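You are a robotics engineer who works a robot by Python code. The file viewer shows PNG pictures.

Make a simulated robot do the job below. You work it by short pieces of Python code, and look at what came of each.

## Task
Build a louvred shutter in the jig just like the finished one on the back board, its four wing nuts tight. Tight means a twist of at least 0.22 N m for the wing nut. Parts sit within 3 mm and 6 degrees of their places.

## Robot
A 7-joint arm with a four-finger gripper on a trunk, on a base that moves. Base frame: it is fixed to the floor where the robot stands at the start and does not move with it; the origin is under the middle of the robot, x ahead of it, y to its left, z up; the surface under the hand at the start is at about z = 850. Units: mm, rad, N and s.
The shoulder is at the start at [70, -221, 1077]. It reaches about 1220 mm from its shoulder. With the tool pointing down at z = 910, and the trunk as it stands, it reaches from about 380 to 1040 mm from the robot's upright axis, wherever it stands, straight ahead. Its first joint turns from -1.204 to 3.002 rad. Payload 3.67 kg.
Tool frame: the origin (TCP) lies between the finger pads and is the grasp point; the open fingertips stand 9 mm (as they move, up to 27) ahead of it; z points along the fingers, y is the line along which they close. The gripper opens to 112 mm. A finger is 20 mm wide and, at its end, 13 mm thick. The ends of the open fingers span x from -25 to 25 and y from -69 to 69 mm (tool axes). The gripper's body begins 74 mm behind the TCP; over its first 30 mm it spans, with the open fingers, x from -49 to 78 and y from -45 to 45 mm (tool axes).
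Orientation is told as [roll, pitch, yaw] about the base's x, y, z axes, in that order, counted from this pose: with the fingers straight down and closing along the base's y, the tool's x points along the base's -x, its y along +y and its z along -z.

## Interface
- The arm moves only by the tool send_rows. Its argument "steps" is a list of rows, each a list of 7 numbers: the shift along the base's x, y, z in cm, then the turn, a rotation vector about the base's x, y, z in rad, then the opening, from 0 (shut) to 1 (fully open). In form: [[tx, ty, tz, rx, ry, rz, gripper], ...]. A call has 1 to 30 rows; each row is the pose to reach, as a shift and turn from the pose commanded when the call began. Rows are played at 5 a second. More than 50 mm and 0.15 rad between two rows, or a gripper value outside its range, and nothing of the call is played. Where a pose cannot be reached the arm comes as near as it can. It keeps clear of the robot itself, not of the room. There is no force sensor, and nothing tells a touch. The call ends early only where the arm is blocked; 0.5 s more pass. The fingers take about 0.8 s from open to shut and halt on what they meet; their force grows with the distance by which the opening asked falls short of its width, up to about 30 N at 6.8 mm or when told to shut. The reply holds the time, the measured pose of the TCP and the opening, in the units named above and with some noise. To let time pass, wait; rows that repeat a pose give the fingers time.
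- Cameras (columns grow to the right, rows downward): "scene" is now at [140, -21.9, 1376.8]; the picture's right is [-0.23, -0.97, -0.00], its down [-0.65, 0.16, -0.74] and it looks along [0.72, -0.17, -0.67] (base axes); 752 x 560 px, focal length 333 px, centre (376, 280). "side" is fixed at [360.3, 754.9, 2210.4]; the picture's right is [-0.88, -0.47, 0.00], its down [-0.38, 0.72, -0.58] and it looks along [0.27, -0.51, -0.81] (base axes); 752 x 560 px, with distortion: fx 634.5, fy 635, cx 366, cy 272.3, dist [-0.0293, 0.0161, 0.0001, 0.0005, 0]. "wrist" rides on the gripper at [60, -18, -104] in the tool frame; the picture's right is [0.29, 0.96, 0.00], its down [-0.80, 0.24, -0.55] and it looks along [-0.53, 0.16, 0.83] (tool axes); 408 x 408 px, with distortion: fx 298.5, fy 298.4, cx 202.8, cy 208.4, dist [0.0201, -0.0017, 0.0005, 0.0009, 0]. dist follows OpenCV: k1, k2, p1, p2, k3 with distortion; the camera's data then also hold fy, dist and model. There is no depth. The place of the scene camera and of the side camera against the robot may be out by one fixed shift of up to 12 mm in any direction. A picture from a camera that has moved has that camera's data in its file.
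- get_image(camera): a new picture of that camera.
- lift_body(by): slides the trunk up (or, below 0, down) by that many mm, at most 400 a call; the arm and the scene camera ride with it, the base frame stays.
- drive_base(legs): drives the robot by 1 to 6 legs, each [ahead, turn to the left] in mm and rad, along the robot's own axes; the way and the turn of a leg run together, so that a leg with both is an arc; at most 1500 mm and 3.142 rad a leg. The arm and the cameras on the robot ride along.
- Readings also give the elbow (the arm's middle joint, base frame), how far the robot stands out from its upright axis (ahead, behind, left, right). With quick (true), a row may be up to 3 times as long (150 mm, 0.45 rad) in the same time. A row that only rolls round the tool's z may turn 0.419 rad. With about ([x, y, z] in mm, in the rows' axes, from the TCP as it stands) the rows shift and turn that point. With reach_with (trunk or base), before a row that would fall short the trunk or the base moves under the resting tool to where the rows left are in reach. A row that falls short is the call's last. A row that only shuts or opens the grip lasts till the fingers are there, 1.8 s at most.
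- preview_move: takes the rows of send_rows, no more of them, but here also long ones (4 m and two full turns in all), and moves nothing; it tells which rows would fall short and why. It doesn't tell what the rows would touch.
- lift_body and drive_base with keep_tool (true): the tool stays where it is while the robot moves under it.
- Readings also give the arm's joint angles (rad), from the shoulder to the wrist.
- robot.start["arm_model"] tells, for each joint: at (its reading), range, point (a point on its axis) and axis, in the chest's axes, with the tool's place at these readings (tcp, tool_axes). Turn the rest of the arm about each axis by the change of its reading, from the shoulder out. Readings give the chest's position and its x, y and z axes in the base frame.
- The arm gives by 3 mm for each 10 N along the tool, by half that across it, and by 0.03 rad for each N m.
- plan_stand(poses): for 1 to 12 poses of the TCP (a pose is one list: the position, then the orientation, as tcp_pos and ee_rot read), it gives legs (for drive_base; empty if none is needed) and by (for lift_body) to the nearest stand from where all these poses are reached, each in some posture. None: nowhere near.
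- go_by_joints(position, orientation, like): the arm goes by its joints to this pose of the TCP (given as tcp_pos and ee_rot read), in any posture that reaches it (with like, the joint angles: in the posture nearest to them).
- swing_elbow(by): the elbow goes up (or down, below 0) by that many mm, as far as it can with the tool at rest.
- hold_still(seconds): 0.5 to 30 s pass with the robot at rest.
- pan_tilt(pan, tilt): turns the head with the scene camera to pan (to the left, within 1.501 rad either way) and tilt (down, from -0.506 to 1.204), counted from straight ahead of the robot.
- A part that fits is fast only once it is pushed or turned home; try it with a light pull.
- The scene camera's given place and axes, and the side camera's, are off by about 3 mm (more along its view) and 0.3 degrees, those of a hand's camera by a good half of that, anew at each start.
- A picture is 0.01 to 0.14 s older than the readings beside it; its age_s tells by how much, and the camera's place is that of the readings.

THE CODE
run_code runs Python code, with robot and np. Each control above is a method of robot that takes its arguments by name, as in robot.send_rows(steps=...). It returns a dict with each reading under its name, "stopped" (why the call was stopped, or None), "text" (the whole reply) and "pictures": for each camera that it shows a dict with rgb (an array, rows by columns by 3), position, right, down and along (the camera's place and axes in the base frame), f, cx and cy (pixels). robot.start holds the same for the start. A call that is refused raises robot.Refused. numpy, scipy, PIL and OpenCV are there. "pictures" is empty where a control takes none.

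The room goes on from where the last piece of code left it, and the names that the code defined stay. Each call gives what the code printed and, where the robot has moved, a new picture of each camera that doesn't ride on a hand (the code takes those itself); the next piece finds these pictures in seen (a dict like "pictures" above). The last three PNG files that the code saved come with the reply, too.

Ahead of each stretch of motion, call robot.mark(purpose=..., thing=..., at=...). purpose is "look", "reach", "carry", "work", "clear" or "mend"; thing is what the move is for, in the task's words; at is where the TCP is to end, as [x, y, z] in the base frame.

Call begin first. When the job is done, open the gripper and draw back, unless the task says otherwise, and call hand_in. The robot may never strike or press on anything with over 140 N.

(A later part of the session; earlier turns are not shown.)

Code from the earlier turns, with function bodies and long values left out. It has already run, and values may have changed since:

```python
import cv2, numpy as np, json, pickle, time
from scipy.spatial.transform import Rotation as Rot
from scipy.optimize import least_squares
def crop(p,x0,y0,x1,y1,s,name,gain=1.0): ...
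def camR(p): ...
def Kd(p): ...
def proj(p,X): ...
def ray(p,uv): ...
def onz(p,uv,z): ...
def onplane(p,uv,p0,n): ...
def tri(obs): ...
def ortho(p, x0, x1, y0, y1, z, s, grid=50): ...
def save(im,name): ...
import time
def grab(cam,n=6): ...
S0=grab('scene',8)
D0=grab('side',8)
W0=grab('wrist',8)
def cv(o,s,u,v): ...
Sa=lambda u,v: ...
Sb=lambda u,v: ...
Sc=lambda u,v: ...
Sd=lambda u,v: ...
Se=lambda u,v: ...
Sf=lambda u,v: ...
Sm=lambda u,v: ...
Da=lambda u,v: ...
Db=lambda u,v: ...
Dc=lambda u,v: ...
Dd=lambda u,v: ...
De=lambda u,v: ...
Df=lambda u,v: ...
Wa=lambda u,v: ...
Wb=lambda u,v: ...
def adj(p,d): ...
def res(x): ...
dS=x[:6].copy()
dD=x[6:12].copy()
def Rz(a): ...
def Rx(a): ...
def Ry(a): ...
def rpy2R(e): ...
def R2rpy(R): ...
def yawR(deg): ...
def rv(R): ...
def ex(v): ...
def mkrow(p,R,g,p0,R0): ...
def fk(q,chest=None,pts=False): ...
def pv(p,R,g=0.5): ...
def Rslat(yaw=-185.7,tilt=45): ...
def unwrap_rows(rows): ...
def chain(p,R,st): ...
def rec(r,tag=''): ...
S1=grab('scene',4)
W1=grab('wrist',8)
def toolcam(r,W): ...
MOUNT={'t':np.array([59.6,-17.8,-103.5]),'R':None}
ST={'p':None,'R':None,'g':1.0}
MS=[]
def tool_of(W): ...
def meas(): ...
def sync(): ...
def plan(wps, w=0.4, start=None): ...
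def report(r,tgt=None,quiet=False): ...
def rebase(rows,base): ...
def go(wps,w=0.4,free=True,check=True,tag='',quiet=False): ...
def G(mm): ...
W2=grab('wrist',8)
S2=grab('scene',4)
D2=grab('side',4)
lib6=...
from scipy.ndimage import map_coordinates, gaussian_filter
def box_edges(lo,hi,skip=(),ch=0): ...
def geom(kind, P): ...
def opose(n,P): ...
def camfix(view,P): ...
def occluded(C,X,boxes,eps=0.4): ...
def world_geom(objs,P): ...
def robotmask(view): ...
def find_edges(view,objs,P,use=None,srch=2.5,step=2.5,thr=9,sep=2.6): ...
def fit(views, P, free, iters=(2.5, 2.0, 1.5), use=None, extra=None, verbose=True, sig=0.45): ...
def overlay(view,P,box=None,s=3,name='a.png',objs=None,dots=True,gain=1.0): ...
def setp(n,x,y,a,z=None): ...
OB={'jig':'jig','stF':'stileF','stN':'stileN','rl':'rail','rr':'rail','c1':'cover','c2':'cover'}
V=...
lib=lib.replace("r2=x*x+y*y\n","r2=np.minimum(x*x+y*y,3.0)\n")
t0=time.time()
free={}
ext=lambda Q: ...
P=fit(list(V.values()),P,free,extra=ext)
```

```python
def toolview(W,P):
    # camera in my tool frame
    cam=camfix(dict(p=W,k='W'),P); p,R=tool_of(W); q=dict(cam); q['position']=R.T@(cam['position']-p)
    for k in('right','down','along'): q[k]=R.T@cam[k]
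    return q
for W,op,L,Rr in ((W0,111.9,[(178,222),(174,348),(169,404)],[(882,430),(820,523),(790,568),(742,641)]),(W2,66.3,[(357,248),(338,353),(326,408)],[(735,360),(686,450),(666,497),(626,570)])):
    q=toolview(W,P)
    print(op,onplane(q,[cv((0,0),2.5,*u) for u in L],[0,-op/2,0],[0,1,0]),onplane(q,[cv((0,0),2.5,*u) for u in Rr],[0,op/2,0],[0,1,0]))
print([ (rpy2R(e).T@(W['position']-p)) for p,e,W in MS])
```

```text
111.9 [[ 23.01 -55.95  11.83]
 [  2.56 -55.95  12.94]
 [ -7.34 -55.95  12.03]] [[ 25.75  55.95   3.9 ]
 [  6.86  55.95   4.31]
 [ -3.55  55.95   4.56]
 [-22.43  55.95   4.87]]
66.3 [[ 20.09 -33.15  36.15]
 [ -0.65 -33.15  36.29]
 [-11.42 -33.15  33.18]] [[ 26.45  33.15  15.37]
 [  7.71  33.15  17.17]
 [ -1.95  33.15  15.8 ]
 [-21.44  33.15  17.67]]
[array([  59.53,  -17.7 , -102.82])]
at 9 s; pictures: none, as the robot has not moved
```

```python
MOUNT['t']=np.array([59.4,-19.6,-102.6])
print(sync())
go([([859.2,404.9,905],yawR(-179.9),G(58),130),([859.2,404.9,882.5],None,G(54),70),('wait',0.2),(None,None,0.2,50),('wait',0.4)],free=False)
W3=grab('wrist',8); crop(W3,0,0,408,408,2.5,'a.png')
```

```text
(array([858.76, 405.36, 974.19]), array([[ 1., -0.,  0.],
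       [-0., -1., -0.],
       [ 0.,  0., -1.]]))
t=11.6 tcp [859.95 404.17 884.36] rpy [  -0.2     0.07 -179.62] open 39.9 | err [ 0.75 -0.73  1.86] mm [ 3.6 -1.2  4.9] mrad q [ 1.99 -0.28  1.03  0.82  2.33  1.42  1.02]
at 12 s; pictures: scene, side, a.png
```

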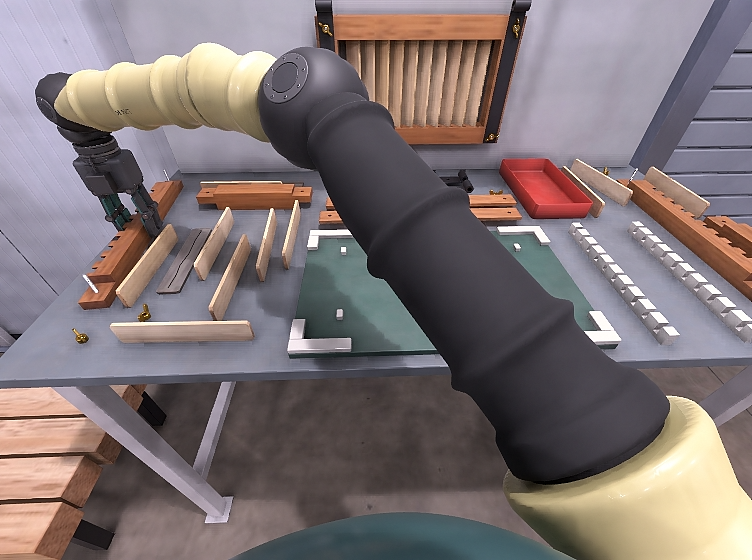

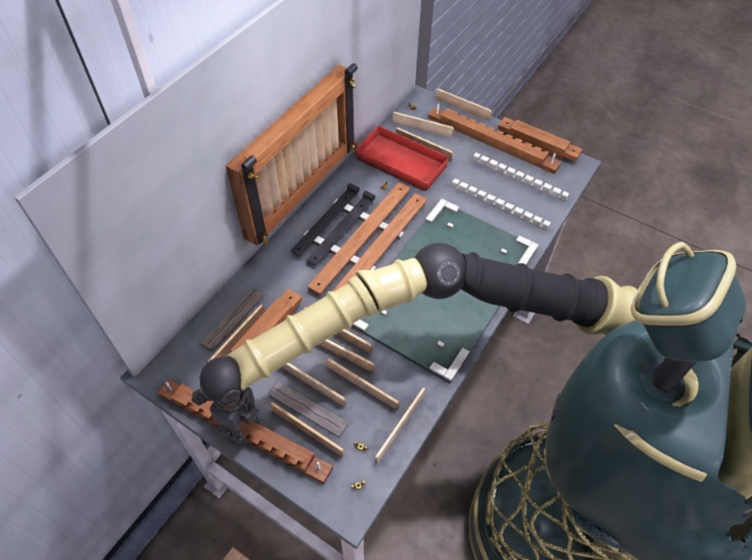

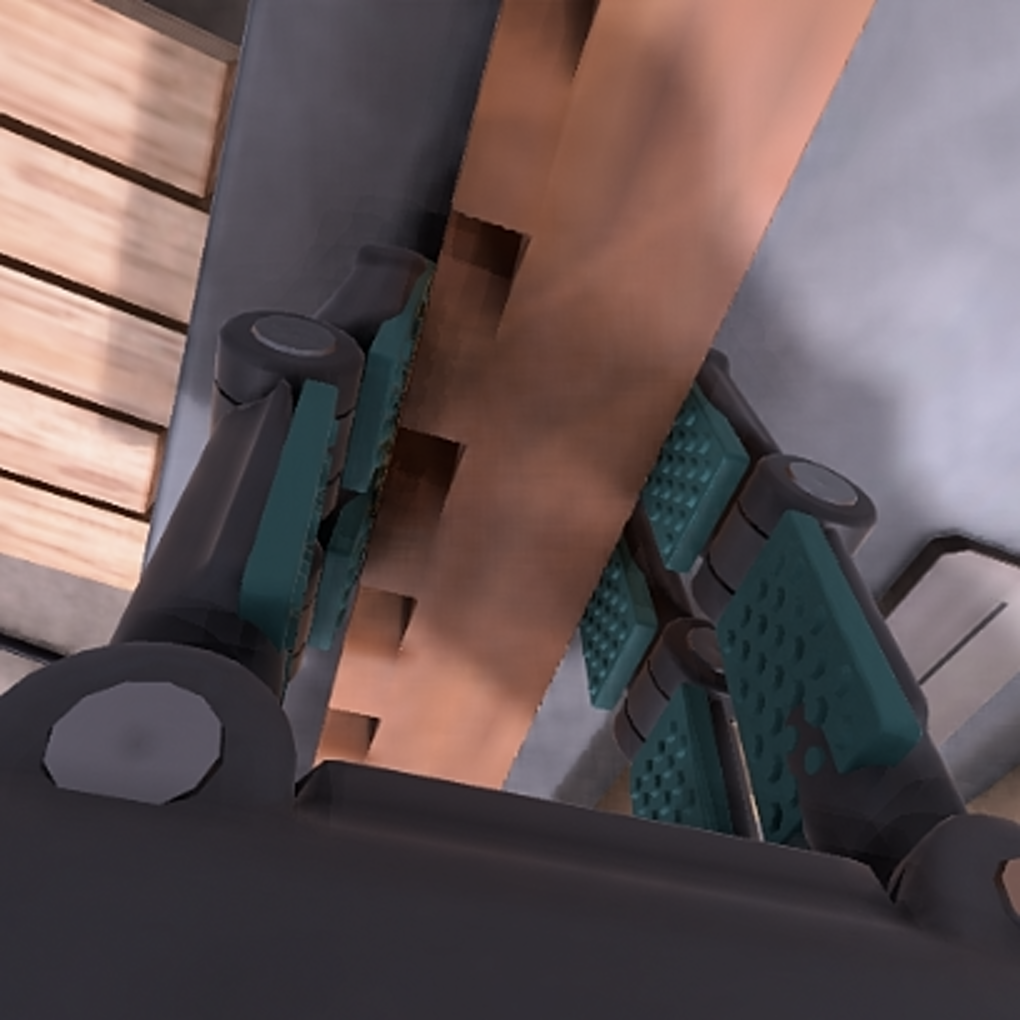

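```python
lib7 = r'''
def setpose(P,n,R,t):
    e=Rot.from_matrix(R).as_euler('xyz',degrees=True)
    P[n+'.r'],P[n+'.p'],P[n+'.a']=e; P[n+'.x'],P[n+'.y']=t[0],t[1]; P[n+'.z']=t[2]-P['tz']
def rel(T,O): return T[1].T@O[0], T[1].T@(O[1]-T[0])      # T=(p,R) tool, O=(R,t) part -> part in tool
def absol(T,H): return T[1]@H[0], T[0]+T[1]@H[1]
def tool_for(O,H):
    R=O[0]@H[0].T; return O[1]-R@H[1],R
def jigpose(u,v,w,da=0):
    R,t=opose('jig',P); return R@Rz(np.radians(da)), t+R@np.array([u,v,w],float)
def injig(O):
    R,t=opose('jig',P); return R.T@(O[1]-t), Rot.from_matrix(R.T@O[0]).as_euler('xyz',degrees=True)
def showH(H): print('in hand: t',np.round(H[1],2),'rot',np.round(Rot.from_matrix(H[0]).as_euler('xyz',degrees=True),2))
def f6(n,sp=2,sa=1.0): return {n+'.x':(None,sp),n+'.y':(None,sp),n+'.z':(None,sp),n+'.a':(None,sa),n+'.p':(None,sa),n+'.r':(None,sa)}
'''
open('lib7.py','w').write(lib7); exec(lib7)
v=dict(p=W3,k='W',objs={'stF':'stileF'})
Q=fit([v],P,f6('stF',2,0.5),iters=(4,2.5,2))
overlay(v,Q,(100,0,408,340),3,'a.png')
H=rel(tool_of(W3),opose('stF',Q)); showH(H)
O=jigpose(0,-109.5,P['jB']); pt,Rt=tool_for(O,H); print(pt,np.degrees(R2rpy(Rt)))
robot.mark(purpose='carry',thing='far stile',at=pt.tolist())
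go([([859,403,950],None,None,150),([815,200,975],yawR(-150),None,220),(pt+[0,0,80],Rt,None,220)])
W4=grab('wrist',8); S4=grab('scene',4); D4=grab('side',4); crop(W4,0,0,408,408,2.5,'b.png')
```

```text
views: [(116, 0.2)]
stF.x 859.90±0.25, stF.y 404.43±0.25, stF.z 0.57±0.26, stF.a 0.16±0.11, stF.p 0.28±0.21, stF.r 0.50±0.42
in hand: t [-0.1  -0.14 34.23] rot [-179.71   -0.35    0.22]
[ 729.82 -179.58  894.69] [  0.3    0.35 -95.68]
t=16.4 tcp [ 733.14 -175.88  973.63] rpy [  0.24   0.05 -95.22] open 39.9 | err [ 3.32  3.7  -1.07] mm [-5.   1.5  7.9] mrad q [ 2.32  0.91  1.1   1.95  2.03  1.55 -0.45]
at 16 s; pictures: scene, side, a.png, b.png
```

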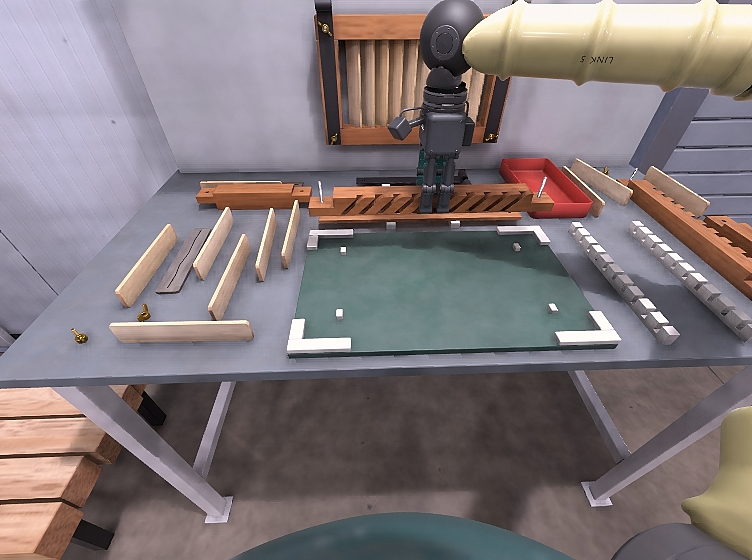

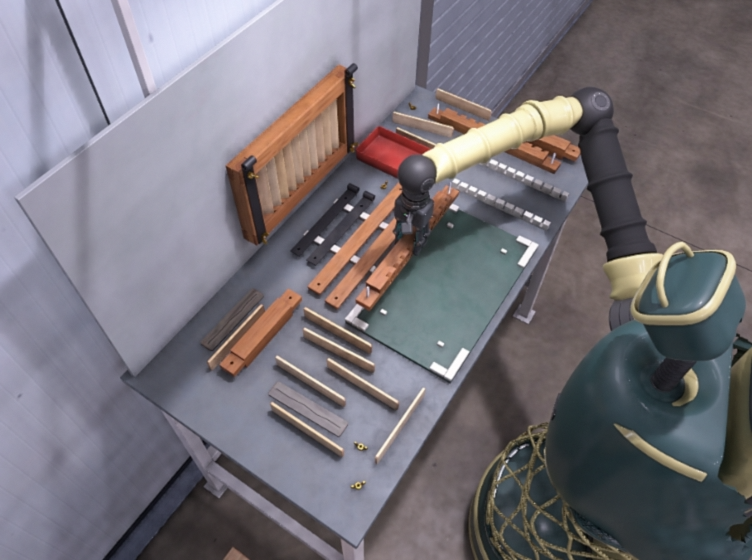

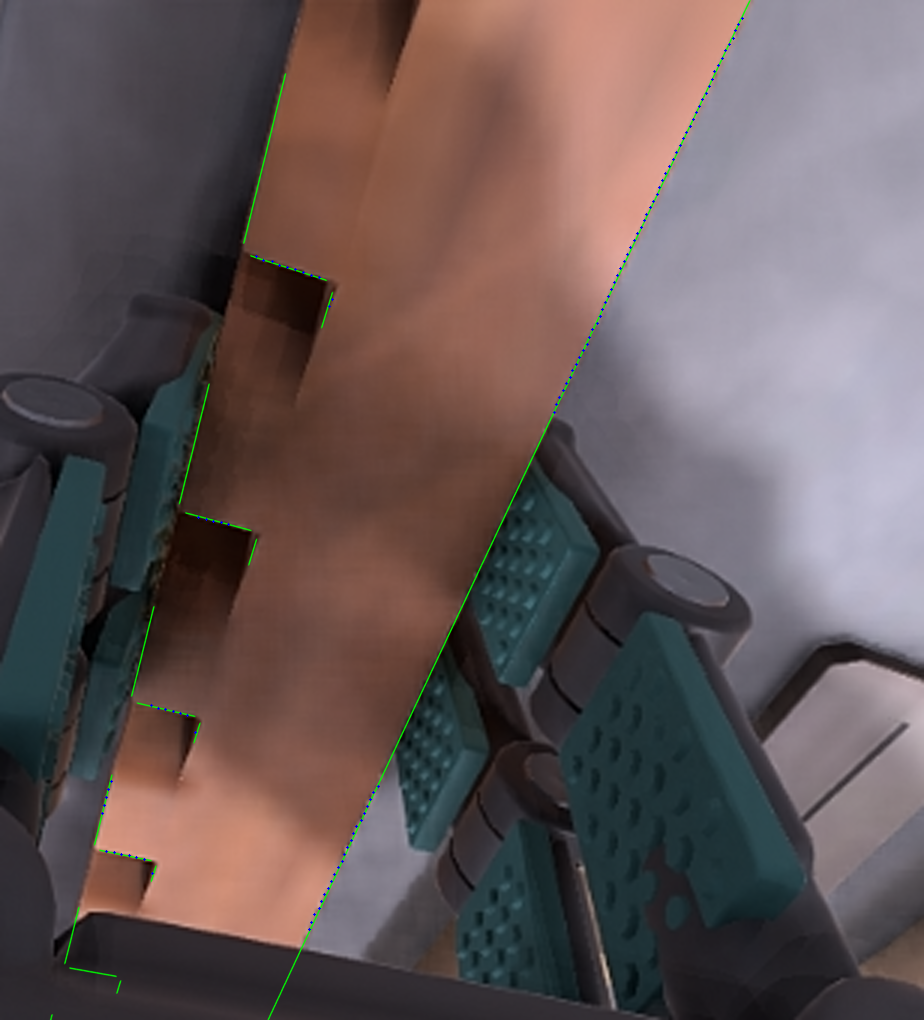

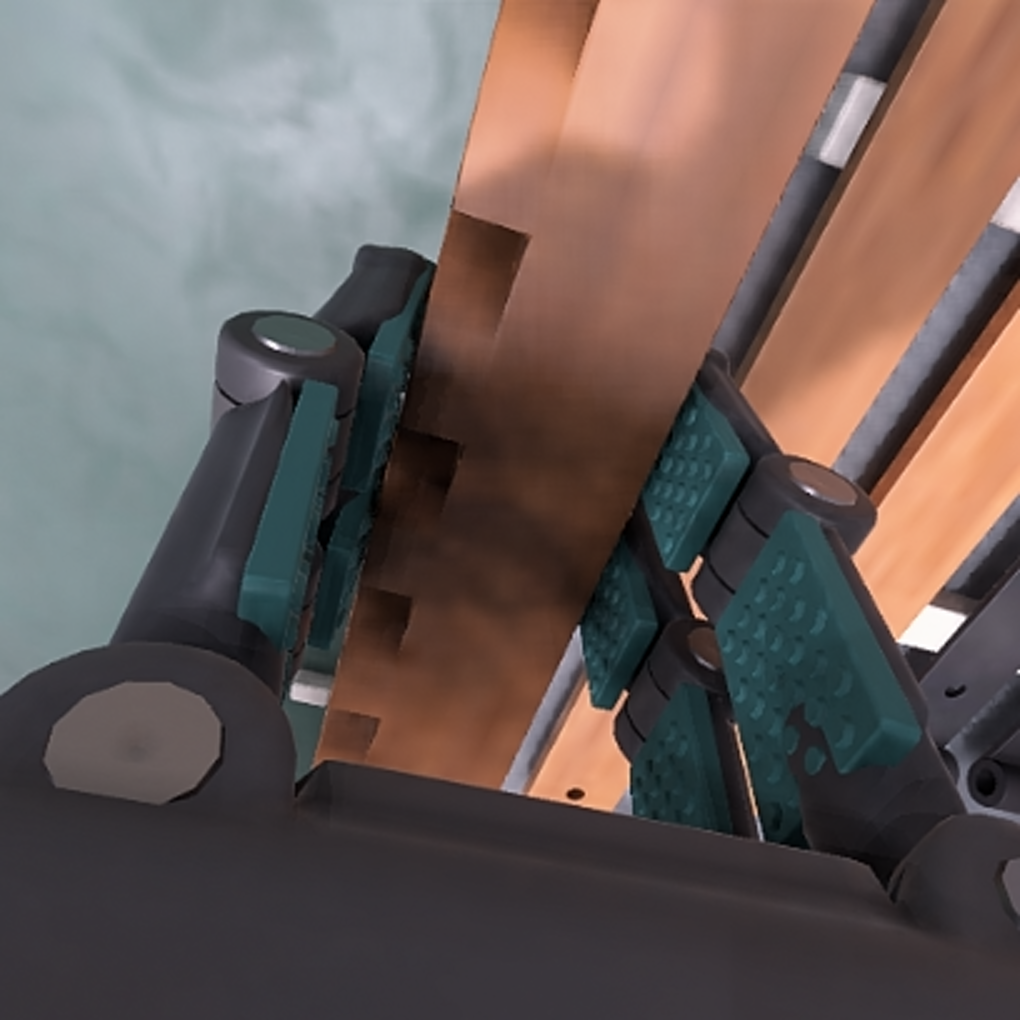

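```python
print(meas()[0])
setpose(P,'hF',*absol(tool_of(W4),H))
OB4={k:v for k,v in OB.items() if k!='stF'}; OB4['hF']='stileF'
V['S4']=dict(p=S4,k='T',objs=OB4,poly=[[(385,110),(420,100),(420,0),(752,0),(752,100),(480,80),(475,150),(457,160),(455,216),(415,216),(415,150),(390,145)]])
V['D4']=dict(p=D4,k='D',objs=OB4,poly=[[(392,165),(420,150),(580,85),(615,90),(665,290),(605,300),(570,135),(440,185),(435,225),(422,252),(395,240)]])
V['W4']=dict(p=W4,k='W',objs=OB4)
setpose(P,'gF',*opose('stF',Q)); V['W3']=dict(p=W3,k='W',objs={'gF':'stileF'})
free.update(f6('hF')); free.update(f6('gF'))
for k in free:
    if not k.startswith('W'): free[k]=(None,free[k][1])
def ext(Q):
    a=rel(tool_of(W4),opose('hF',Q)); b=rel(tool_of(W3),opose('gF',Q))
    return [(Q['S'+str(i)]-Q['T'+str(i)])/0.7 for i in range(6)]+list((a[1]-b[1])/0.1)+list(rv(a[0]@b[0].T)/0.002)+[Q['gF.z']/0.2,Q['gF.p']/0.05,Q['gF.r']/0.3,(Q['gF.x']-Q['stF.x'])/0.3]
P=fit(list(V.values()),P,free,extra=ext,iters=(2.5,1.8))
showH(rel(tool_of(W4),opose('hF',P))); print(injig(opose('hF',P)))
overlay(V['W4'],P,(0,0,408,340),3,'a.png'); overlay(V['S4'],P,(295,165,570,260),4.6,'b.png')
def faceview(cam,O,v,u0,u1,w0,w1,s):
    R,t=O; us=np.arange(u1,u0,-1/s); ws=np.arange(w1,w0,-1/s); U,Wv=np.meshgrid(us,ws)
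    uv=proj(cam,np.c_[U.ravel(),np.full(U.size,v),Wv.ravel()]@R.T+t).astype(np.float32)
    return cv2.remap(cam['rgb'].astype(np.float32),uv[:,0].reshape(U.shape),uv[:,1].reshape(U.shape),cv2.INTER_CUBIC)
fv=faceview(camfix(V['S4'],P),opose('hF',P),20,0,200,-10,45,6)
save(np.vstack([fv,faceview(camfix(V['S4'],P),opose('hF',P),20,-200,0,-10,45,6)])*1.3,'c.png')
```

```text
[ 733.14 -175.88  973.63]
views: [(1463, 0.12), (1528, 0.13), (1298, 0.11), (1037, 0.14), (874, 0.12), (934, 0.19), (839, 0.14), (288, 0.19), (1615, 0.13), (915, 0.12), (265, 0.15), (117, 0.19)]
jig.x 622.89±0.14, jig.y -168.92±0.20, jig.a 84.33±0.02, stF.x 859.20±0.14, stF.y 405.73±0.10, stF.a 0.35±0.04, stN.x 713.84±0.34, stN.y -729.53±0.49, stN.a -6.52±0.07, rl.x 952.51±0.21, rl.y 181.27±0.22, rl.a 83.80±0.07, rr.x 584.16±0.42, rr.y -781.12±0.61, rr.a -5.70±0.14, c1.x 824.14±0.20, c1.y -183.77±0.28, c1.a 84.33±0.05, c2.x 884.25±0.28, c2.y -199.68±0.38, c2.a 84.28±0.08, sa.x 730.75±0.18, sa.y 342.17±0.08, sa.a -5.71±0.07, sb.x 783.98±0.26, sb.y 238.24±0.08, sb.a -5.67±0.07, sc.x 674.41±0.18, sc.y 188.13±0.09, sc.a -6.25±0.05, sd.x 765.90±0.44, sd.y 137.22±0.11, sd.a -2.00±0.07, se.x 795.72±0.49, se.y 90.89±0.13, se.a -4.76±0.08, sf.x 552.33±0.12, sf.y 235.42±0.18, sf.a 83.68±0.05, sg.x 999.80±0.69, sg.y 220.48±0.52, sg.a 82.91±0.48, sh.x 885.81±1.08, sh.y -597.88±0.60, sh.a -5.78±0.31, si.x 930.98±0.93, si.y -681.17±0.55, si.a 5.71±0.36, sj.x 851.77±0.65, sj.y -825.08±0.72, sj.a -5.44±0.22, tz 849.16±1.18, stL 438.72±0.28, stW 39.83±0.09, stH 34.96±0.11, stB 350.88±0.26, stHl 16.90±0.12, slU -9.41±0.18, slP 32.01±0.04, slD 10.76±0.08, rL 258.22±0.44, rW 43.35±0.21, rB 177.52±0.63, rH 42.65±0.18, rT0 18.13±0.25, rT1 34.62±0.18, sL 196.69±0.22, sT 5.78±0.05, sH 38.55±0.11, cL 437.84±0.37, cW 39.58±0.15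, c1.z 14.57±0.28, c2.z 14.88±0.34, jB 10.76±0.20, jH 20.20±0.16, jUo 238.92±0.13, jVo 149.70±0.10, jUi 219.94±0.14, jVi 130.41±0.10, jU1 149.63±0.15, jV1 91.95±0.11, bU0 163.69±0.17, bU1 173.07±0.16, bV0 74.06±0.24, bV1 89.02±0.21, S0 2.53±0.32, T0 2.40±0.23, D0 -0.24±1.07, W0 0.62±0.17, S1 2.23±0.41, T1 2.62±0.31, D1 -2.33±0.71, W1 0.45±0.15, S2 -12.73±1.21, T2 -12.47±1.18, D2 -9.07±1.43, W2 0.09±1.16, S3 -1.79±0.31, T3 -1.77±0.22, D3 -2.09±0.58, W3 2.28±0.48, S4 -0.42±0.50, T4 -0.81±0.39, D4 -3.07±0.78, W4 -1.84±0.46, S5 -1.15±0.42, T5 -1.11±0.37, D5 0.07±0.34, W5 -2.92±0.36, hF.x 732.37±0.16, hF.y -175.69±0.16, hF.z 89.71±0.13, hF.a 84.88±0.06, hF.p 0.03±0.05, hF.r -0.18±0.22, gF.x 859.97±0.16, gF.y 405.16±0.16, gF.z 0.42±0.13, gF.a 0.46±0.06, gF.p 0.02±0.04, gF.r 0.30±0.21
in hand: t [ 0.08 -0.93 34.75] rot [-179.94   -0.08   -0.11]
(array([   4.09, -109.62,   89.71]), array([-0.18,  0.03,  0.55]))
at 16 s; pictures: a.png, b.png, c.png
```

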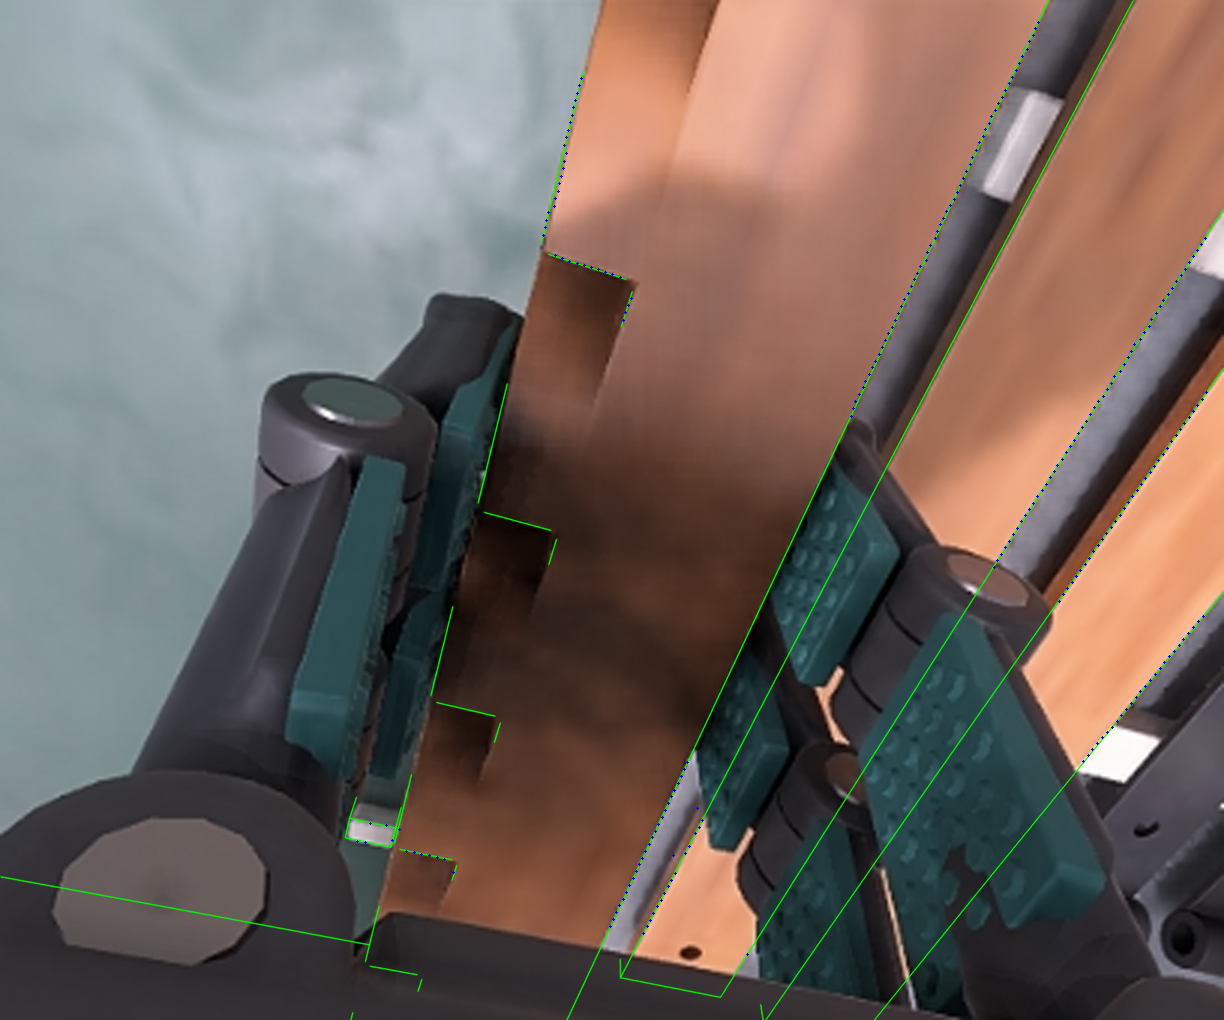

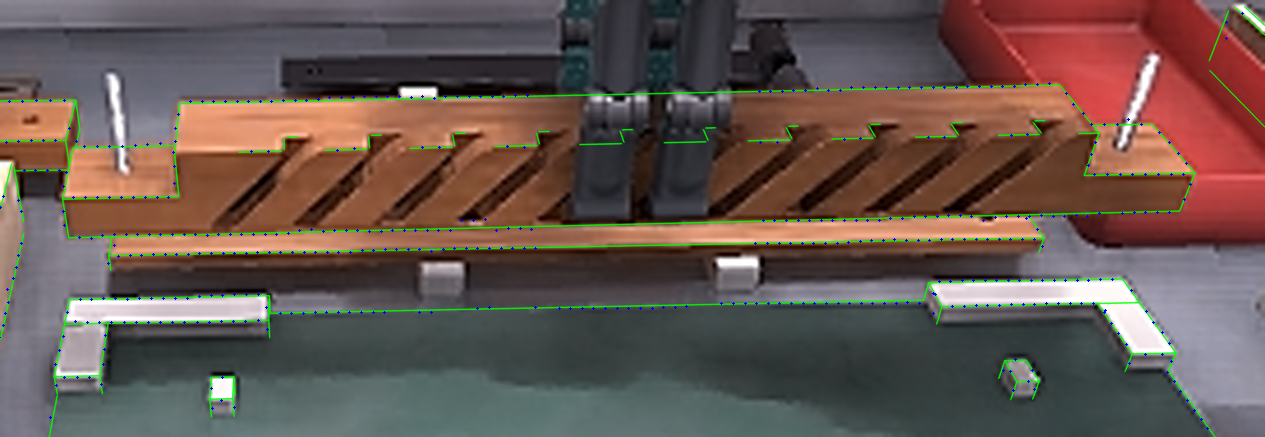

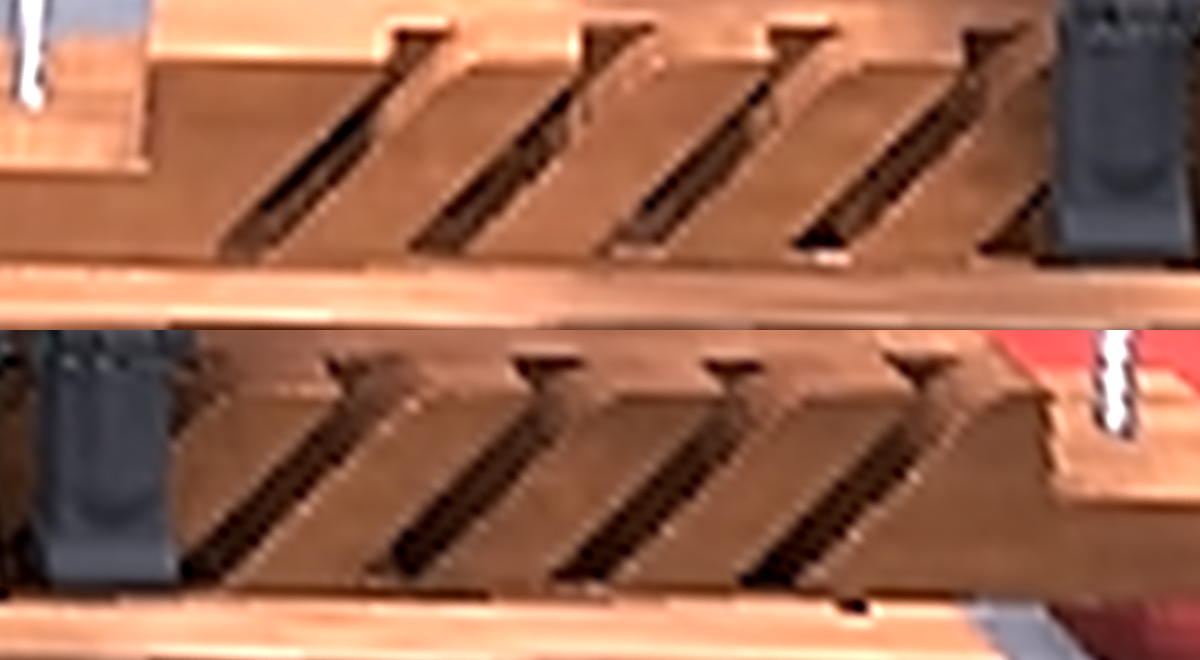

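```python
MOUNT['t']=np.array([59.4,-18.7,-102.6]); sync()
H=rel(tool_of(W4),opose('hF',P)); showH(H)
pt,Rt=tool_for(jigpose(0,-109.7,24),H)
go([(pt+[0,0,12],Rt,None,110),(pt,Rt,None,40)])
print(injig(absol(meas()[:2],H)))
S5=grab('scene',4); W5=grab('wrist',6); D5=grab('side',4)
setpose(P,'h5',*absol(tool_of(W5),H))
v=dict(p=S5,k='T',objs={'jig':'jig','h5':'stileF'},poly=[[(400,100),(480,100),(455,200),(452,250),(412,250),(412,200)]])
Q=fit([v],P,{'h5.x':(None,.3),'h5.y':(None,2),'h5.z':(None,2),'h5.a':(None,.1),'h5.p':(None,.5)},use=['h5'])
print(injig(opose('h5',Q)))
overlay(v,Q,(295,185,570,270),4.6,'a.png'); crop(W5,0,0,408,408,2,'b.png')
```

```text
in hand: t [ 0.08 -0.03 34.75] rot [-179.94   -0.08   -0.11]
t=17.9 tcp [ 731.54 -179.3   910.5 ] rpy [  0.17  -0.04 -95.86] open 39.9 | err [-0.49  0.6   2.58] mm [-2.2 -1.7 -1.4] mrad q [ 2.25  0.94  1.08  2.    1.95  1.48 -0.42] 
(array([   0.48, -109.22,   26.58]), array([-0.11,  0.12, -0.08]))
views: [(183, 0.16)]
h5.x 731.72±0.27, h5.y -178.94±0.25, h5.z 26.47±0.22, h5.a 84.26±0.09, h5.p 0.01±0.08
(array([   0.79, -109.29,   26.47]), array([-0.11,  0.01, -0.06]))
at 18 s; pictures: scene, side, a.png, b.png
```

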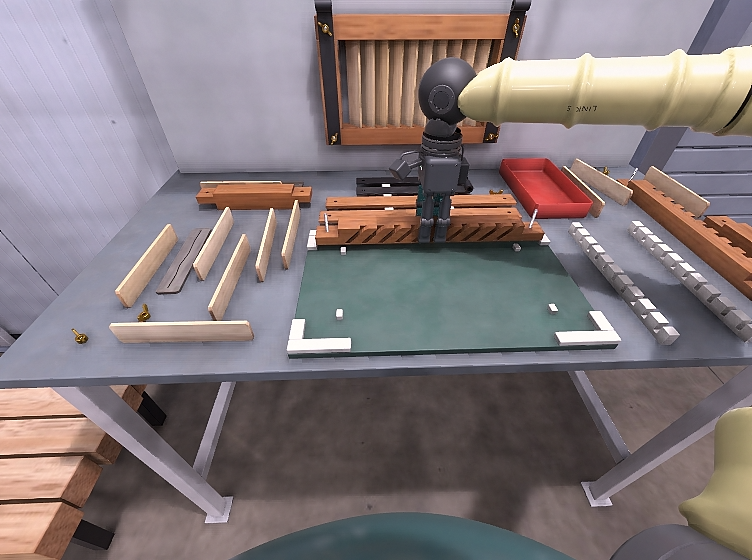

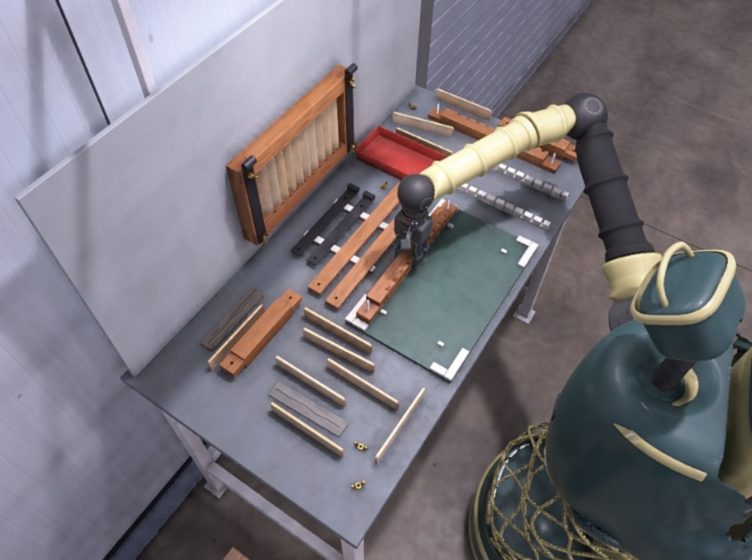

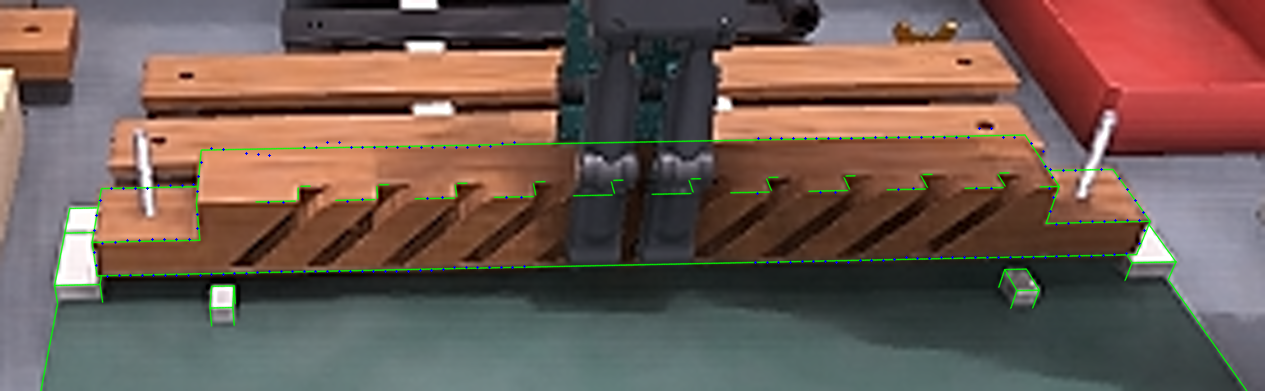

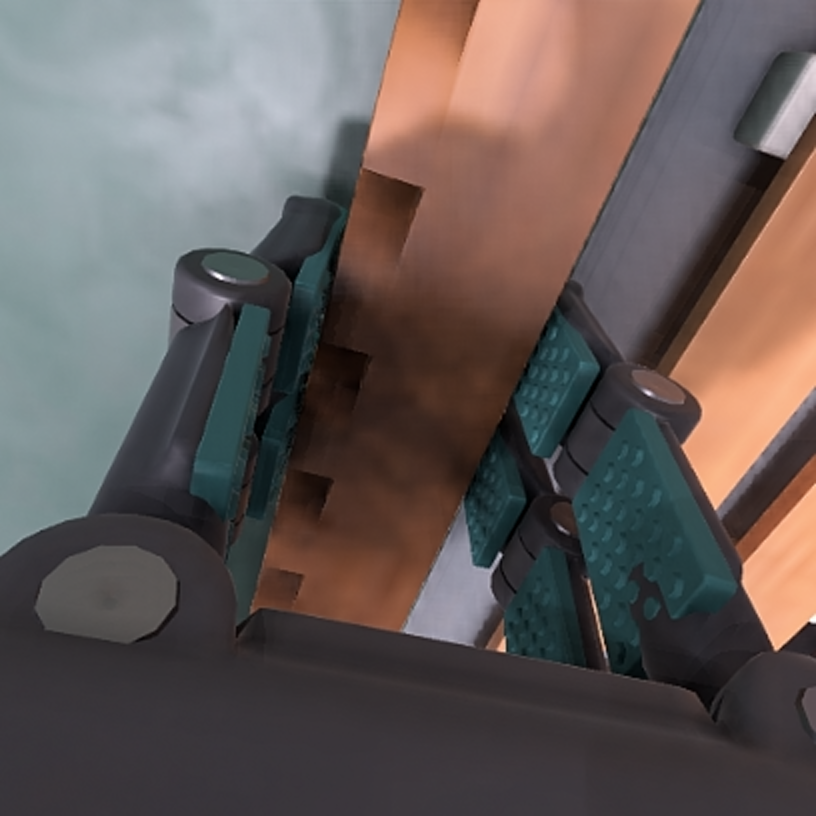

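```python
p1,R1=tool_for(jigpose(-0.15,-109.7,22),H); p2,R2=tool_for(jigpose(-0.15,-109.7,10.0),H)
go([(p1,R1,None,15),(p2,R2,None,20)],free=False)
print(injig(absol(meas()[:2],H)))
S6=grab('scene',4); W6=grab('wrist',6)
setpose(P,'h5',*absol(tool_of(W6),H))
v=dict(p=S6,k='T',objs={'jig':'jig','h5':'stileF'},poly=[[(400,100),(480,100),(455,200),(452,260),(412,260),(412,200)]])
Q=fit([v],P,{'h5.x':(None,.3),'h5.y':(None,2),'h5.z':(None,2),'h5.a':(None,.1),'h5.p':(None,.5)},use=['h5'])
print(injig(opose('h5',Q)))
overlay(v,Q,(295,185,570,270),4.6,'a.png');crop(S6,295,185,570,270,4.6,'b.png')
```

```text
t=19.4 tcp [ 731.87 -179.89  904.72] rpy [ -0.49   0.41 -95.92] open 39.9 | err [-0.14  0.15 10.81] mm [ 6.7  9.  -2.5] mrad q [ 2.24  0.94  1.07  2.    1.95  1.47 -0.43] 
(array([   0.19, -109.21,   20.81]), array([ 0.55, -0.33, -0.14]))
views: [(179, 0.19)]
h5.x 731.72±0.27, h5.y -179.73±0.26, h5.z 21.04±0.23, h5.a 84.24±0.09, h5.p 0.11±0.08
(array([   0.  , -109.37,   21.04]), array([ 0.55,  0.11, -0.09]))
at 19 s; pictures: scene, side, a.png, b.png
```

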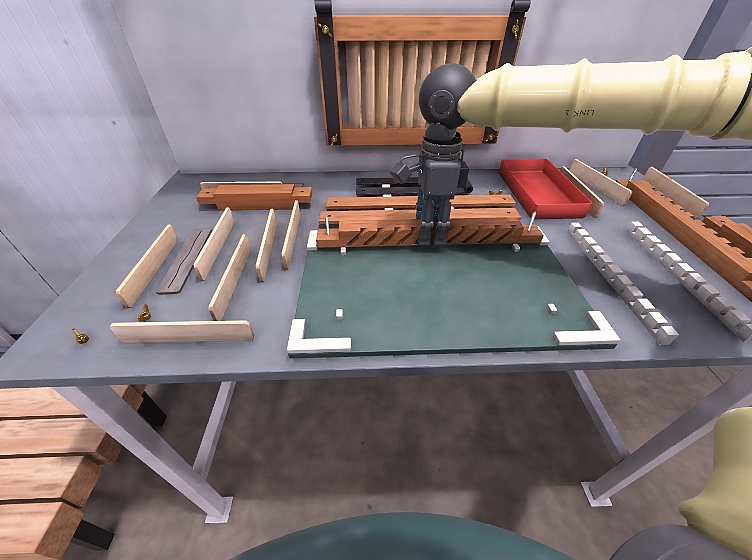

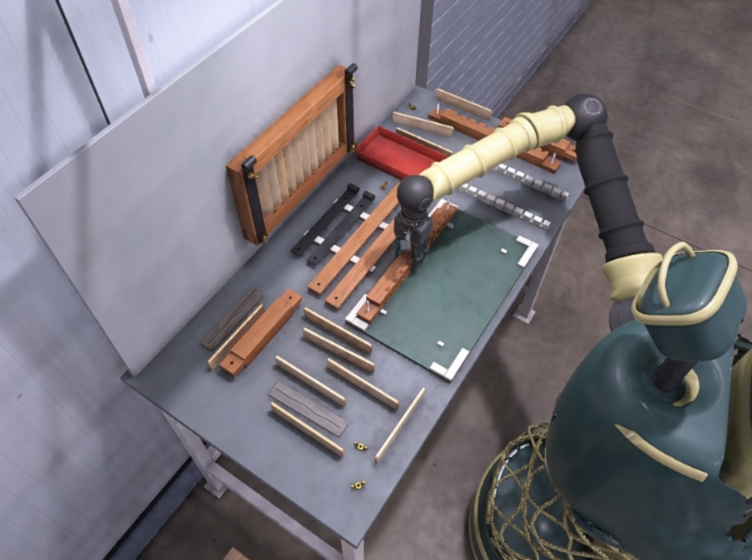

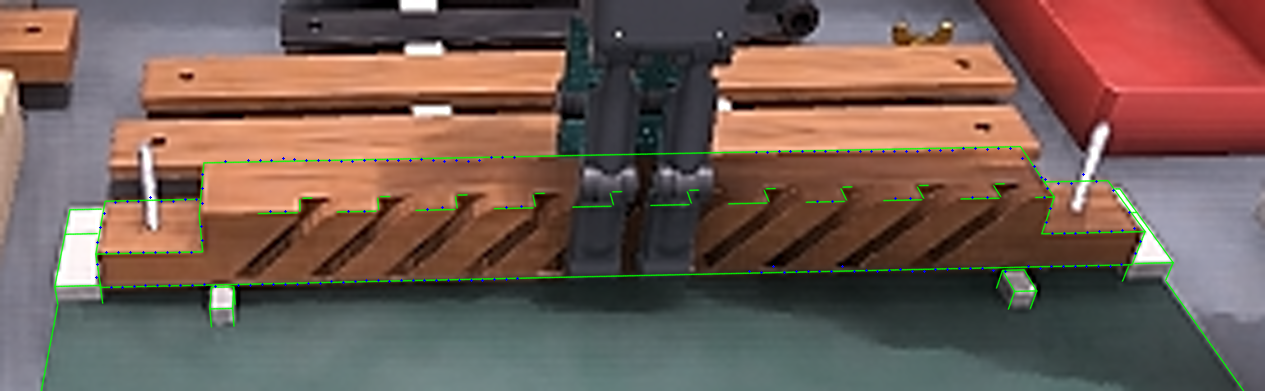

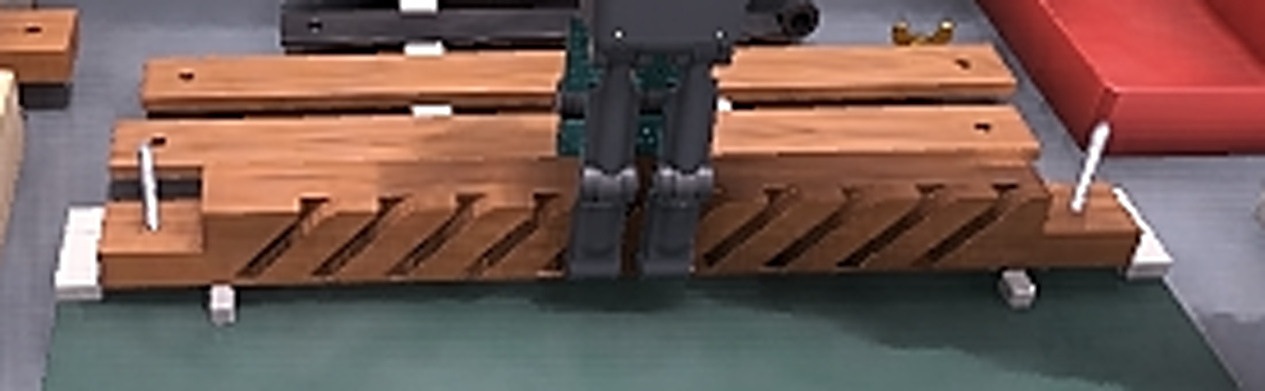

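```python
lib8 = r'''
def jp(u,v,w,roll=0,pitch=0,da=0):
    R,t=opose('jig',P); return R@Rz(np.radians(da))@Ry(np.radians(pitch))@Rx(np.radians(roll)), t+R@np.array([u,v,w],float)
def wp(O,H,v,g=None): 
    p,R=tool_for(O,H); return (p,R,g,v)
'''
open('lib8.py','w').write(lib8); exec(lib8)
robot.mark(purpose='mend',thing='far stile',at=p2.tolist())
go([wp(jp(-0.15,-109.6,19.5,2),H,20),wp(jp(-0.15,-111.0,19.0,2),H,4),wp(jp(-0.15,-110.7,14.5,0.8),H,10)],free=False)
print(injig(absol(meas()[:2],H)))
```

```text
t=21.6 tcp [ 733.03 -181.12  897.42] rpy [ -1.06   0.44 -95.86] open 39.9 | err [-0.46 -0.93 -0.99] mm [ 6.8  4.9 -1.4] mrad q [ 2.23  0.94  1.07  2.    1.95  1.47 -0.43] 
(array([  -0.9 , -110.14,   13.52]), array([ 1.12, -0.36, -0.08]))
at 22 s; pictures: scene, side
```

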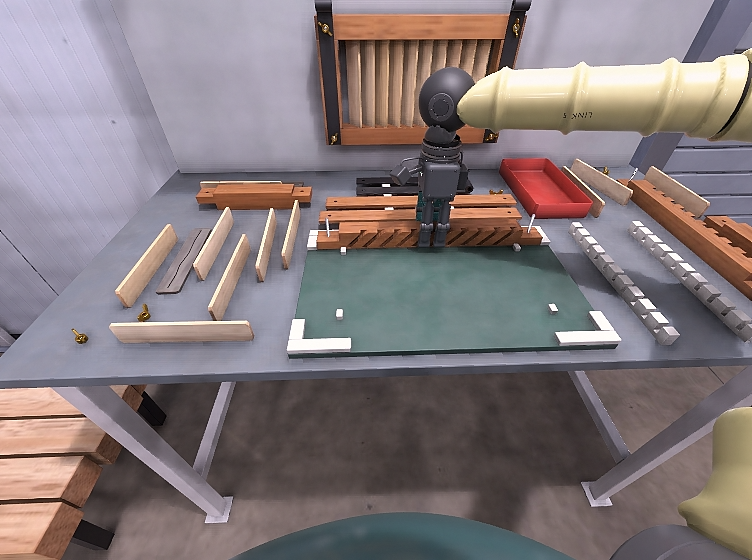

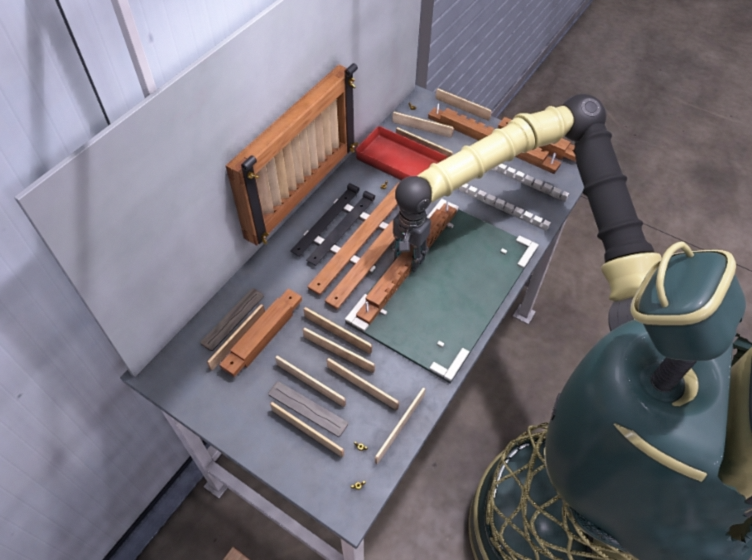

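```python
robot.mark(purpose='carry',thing='far stile',at=p2.tolist())
go([wp(jp(0.1,-110.3,10.6,-0.2,0.3),H,10)],free=False)
print(injig(absol(meas()[:2],H))); Oseat=absol(meas()[:2],H)
robot.mark(purpose='clear',thing='far stile',at=[720,-240,1000])
go([(None,None,G(56),50),('wait',0.2),(ST['p']+[0,0,45],None,G(62),120),([715,-240,1000],yawR(-110),G(80),200)])
S7=grab('scene',4); W7=grab('wrist',8); D7=grab('side',4)
setpose(P,'F',*jp(0,-110,P['jB']))
OB7={k:v for k,v in OB.items() if k!='stF'}; OB7['F']='stileF'
V['W7']=dict(p=W7,k='W',objs=OB7)
overlay(V['W7'],P,(0,0,408,340),3,'a.png')
```

```text
t=22.8 tcp [ 732.76 -180.86  895.39] rpy [  0.25   0.38 -95.85] open 39.9 | err [ 0.23 -1.2   0.87] mm [10.5 -0.9 -1.3] mrad q [ 2.23  0.94  1.06  2.01  1.93  1.45 -0.41] 
(array([  -0.7 , -110.65,   11.48]), array([-0.19, -0.3 , -0.07]))
t=25.5 tcp [ 714.5  -242.4  1001.49] rpy [  -0.49    0.53 -110.06] open 80.1 | err [-0.5  -2.4   1.49] mm [11.7  4.9 -0.9] mrad q [ 2.39  1.03  1.09  1.96  2.04  1.64 -0.27]
at 25 s; pictures: scene, side, a.png
```

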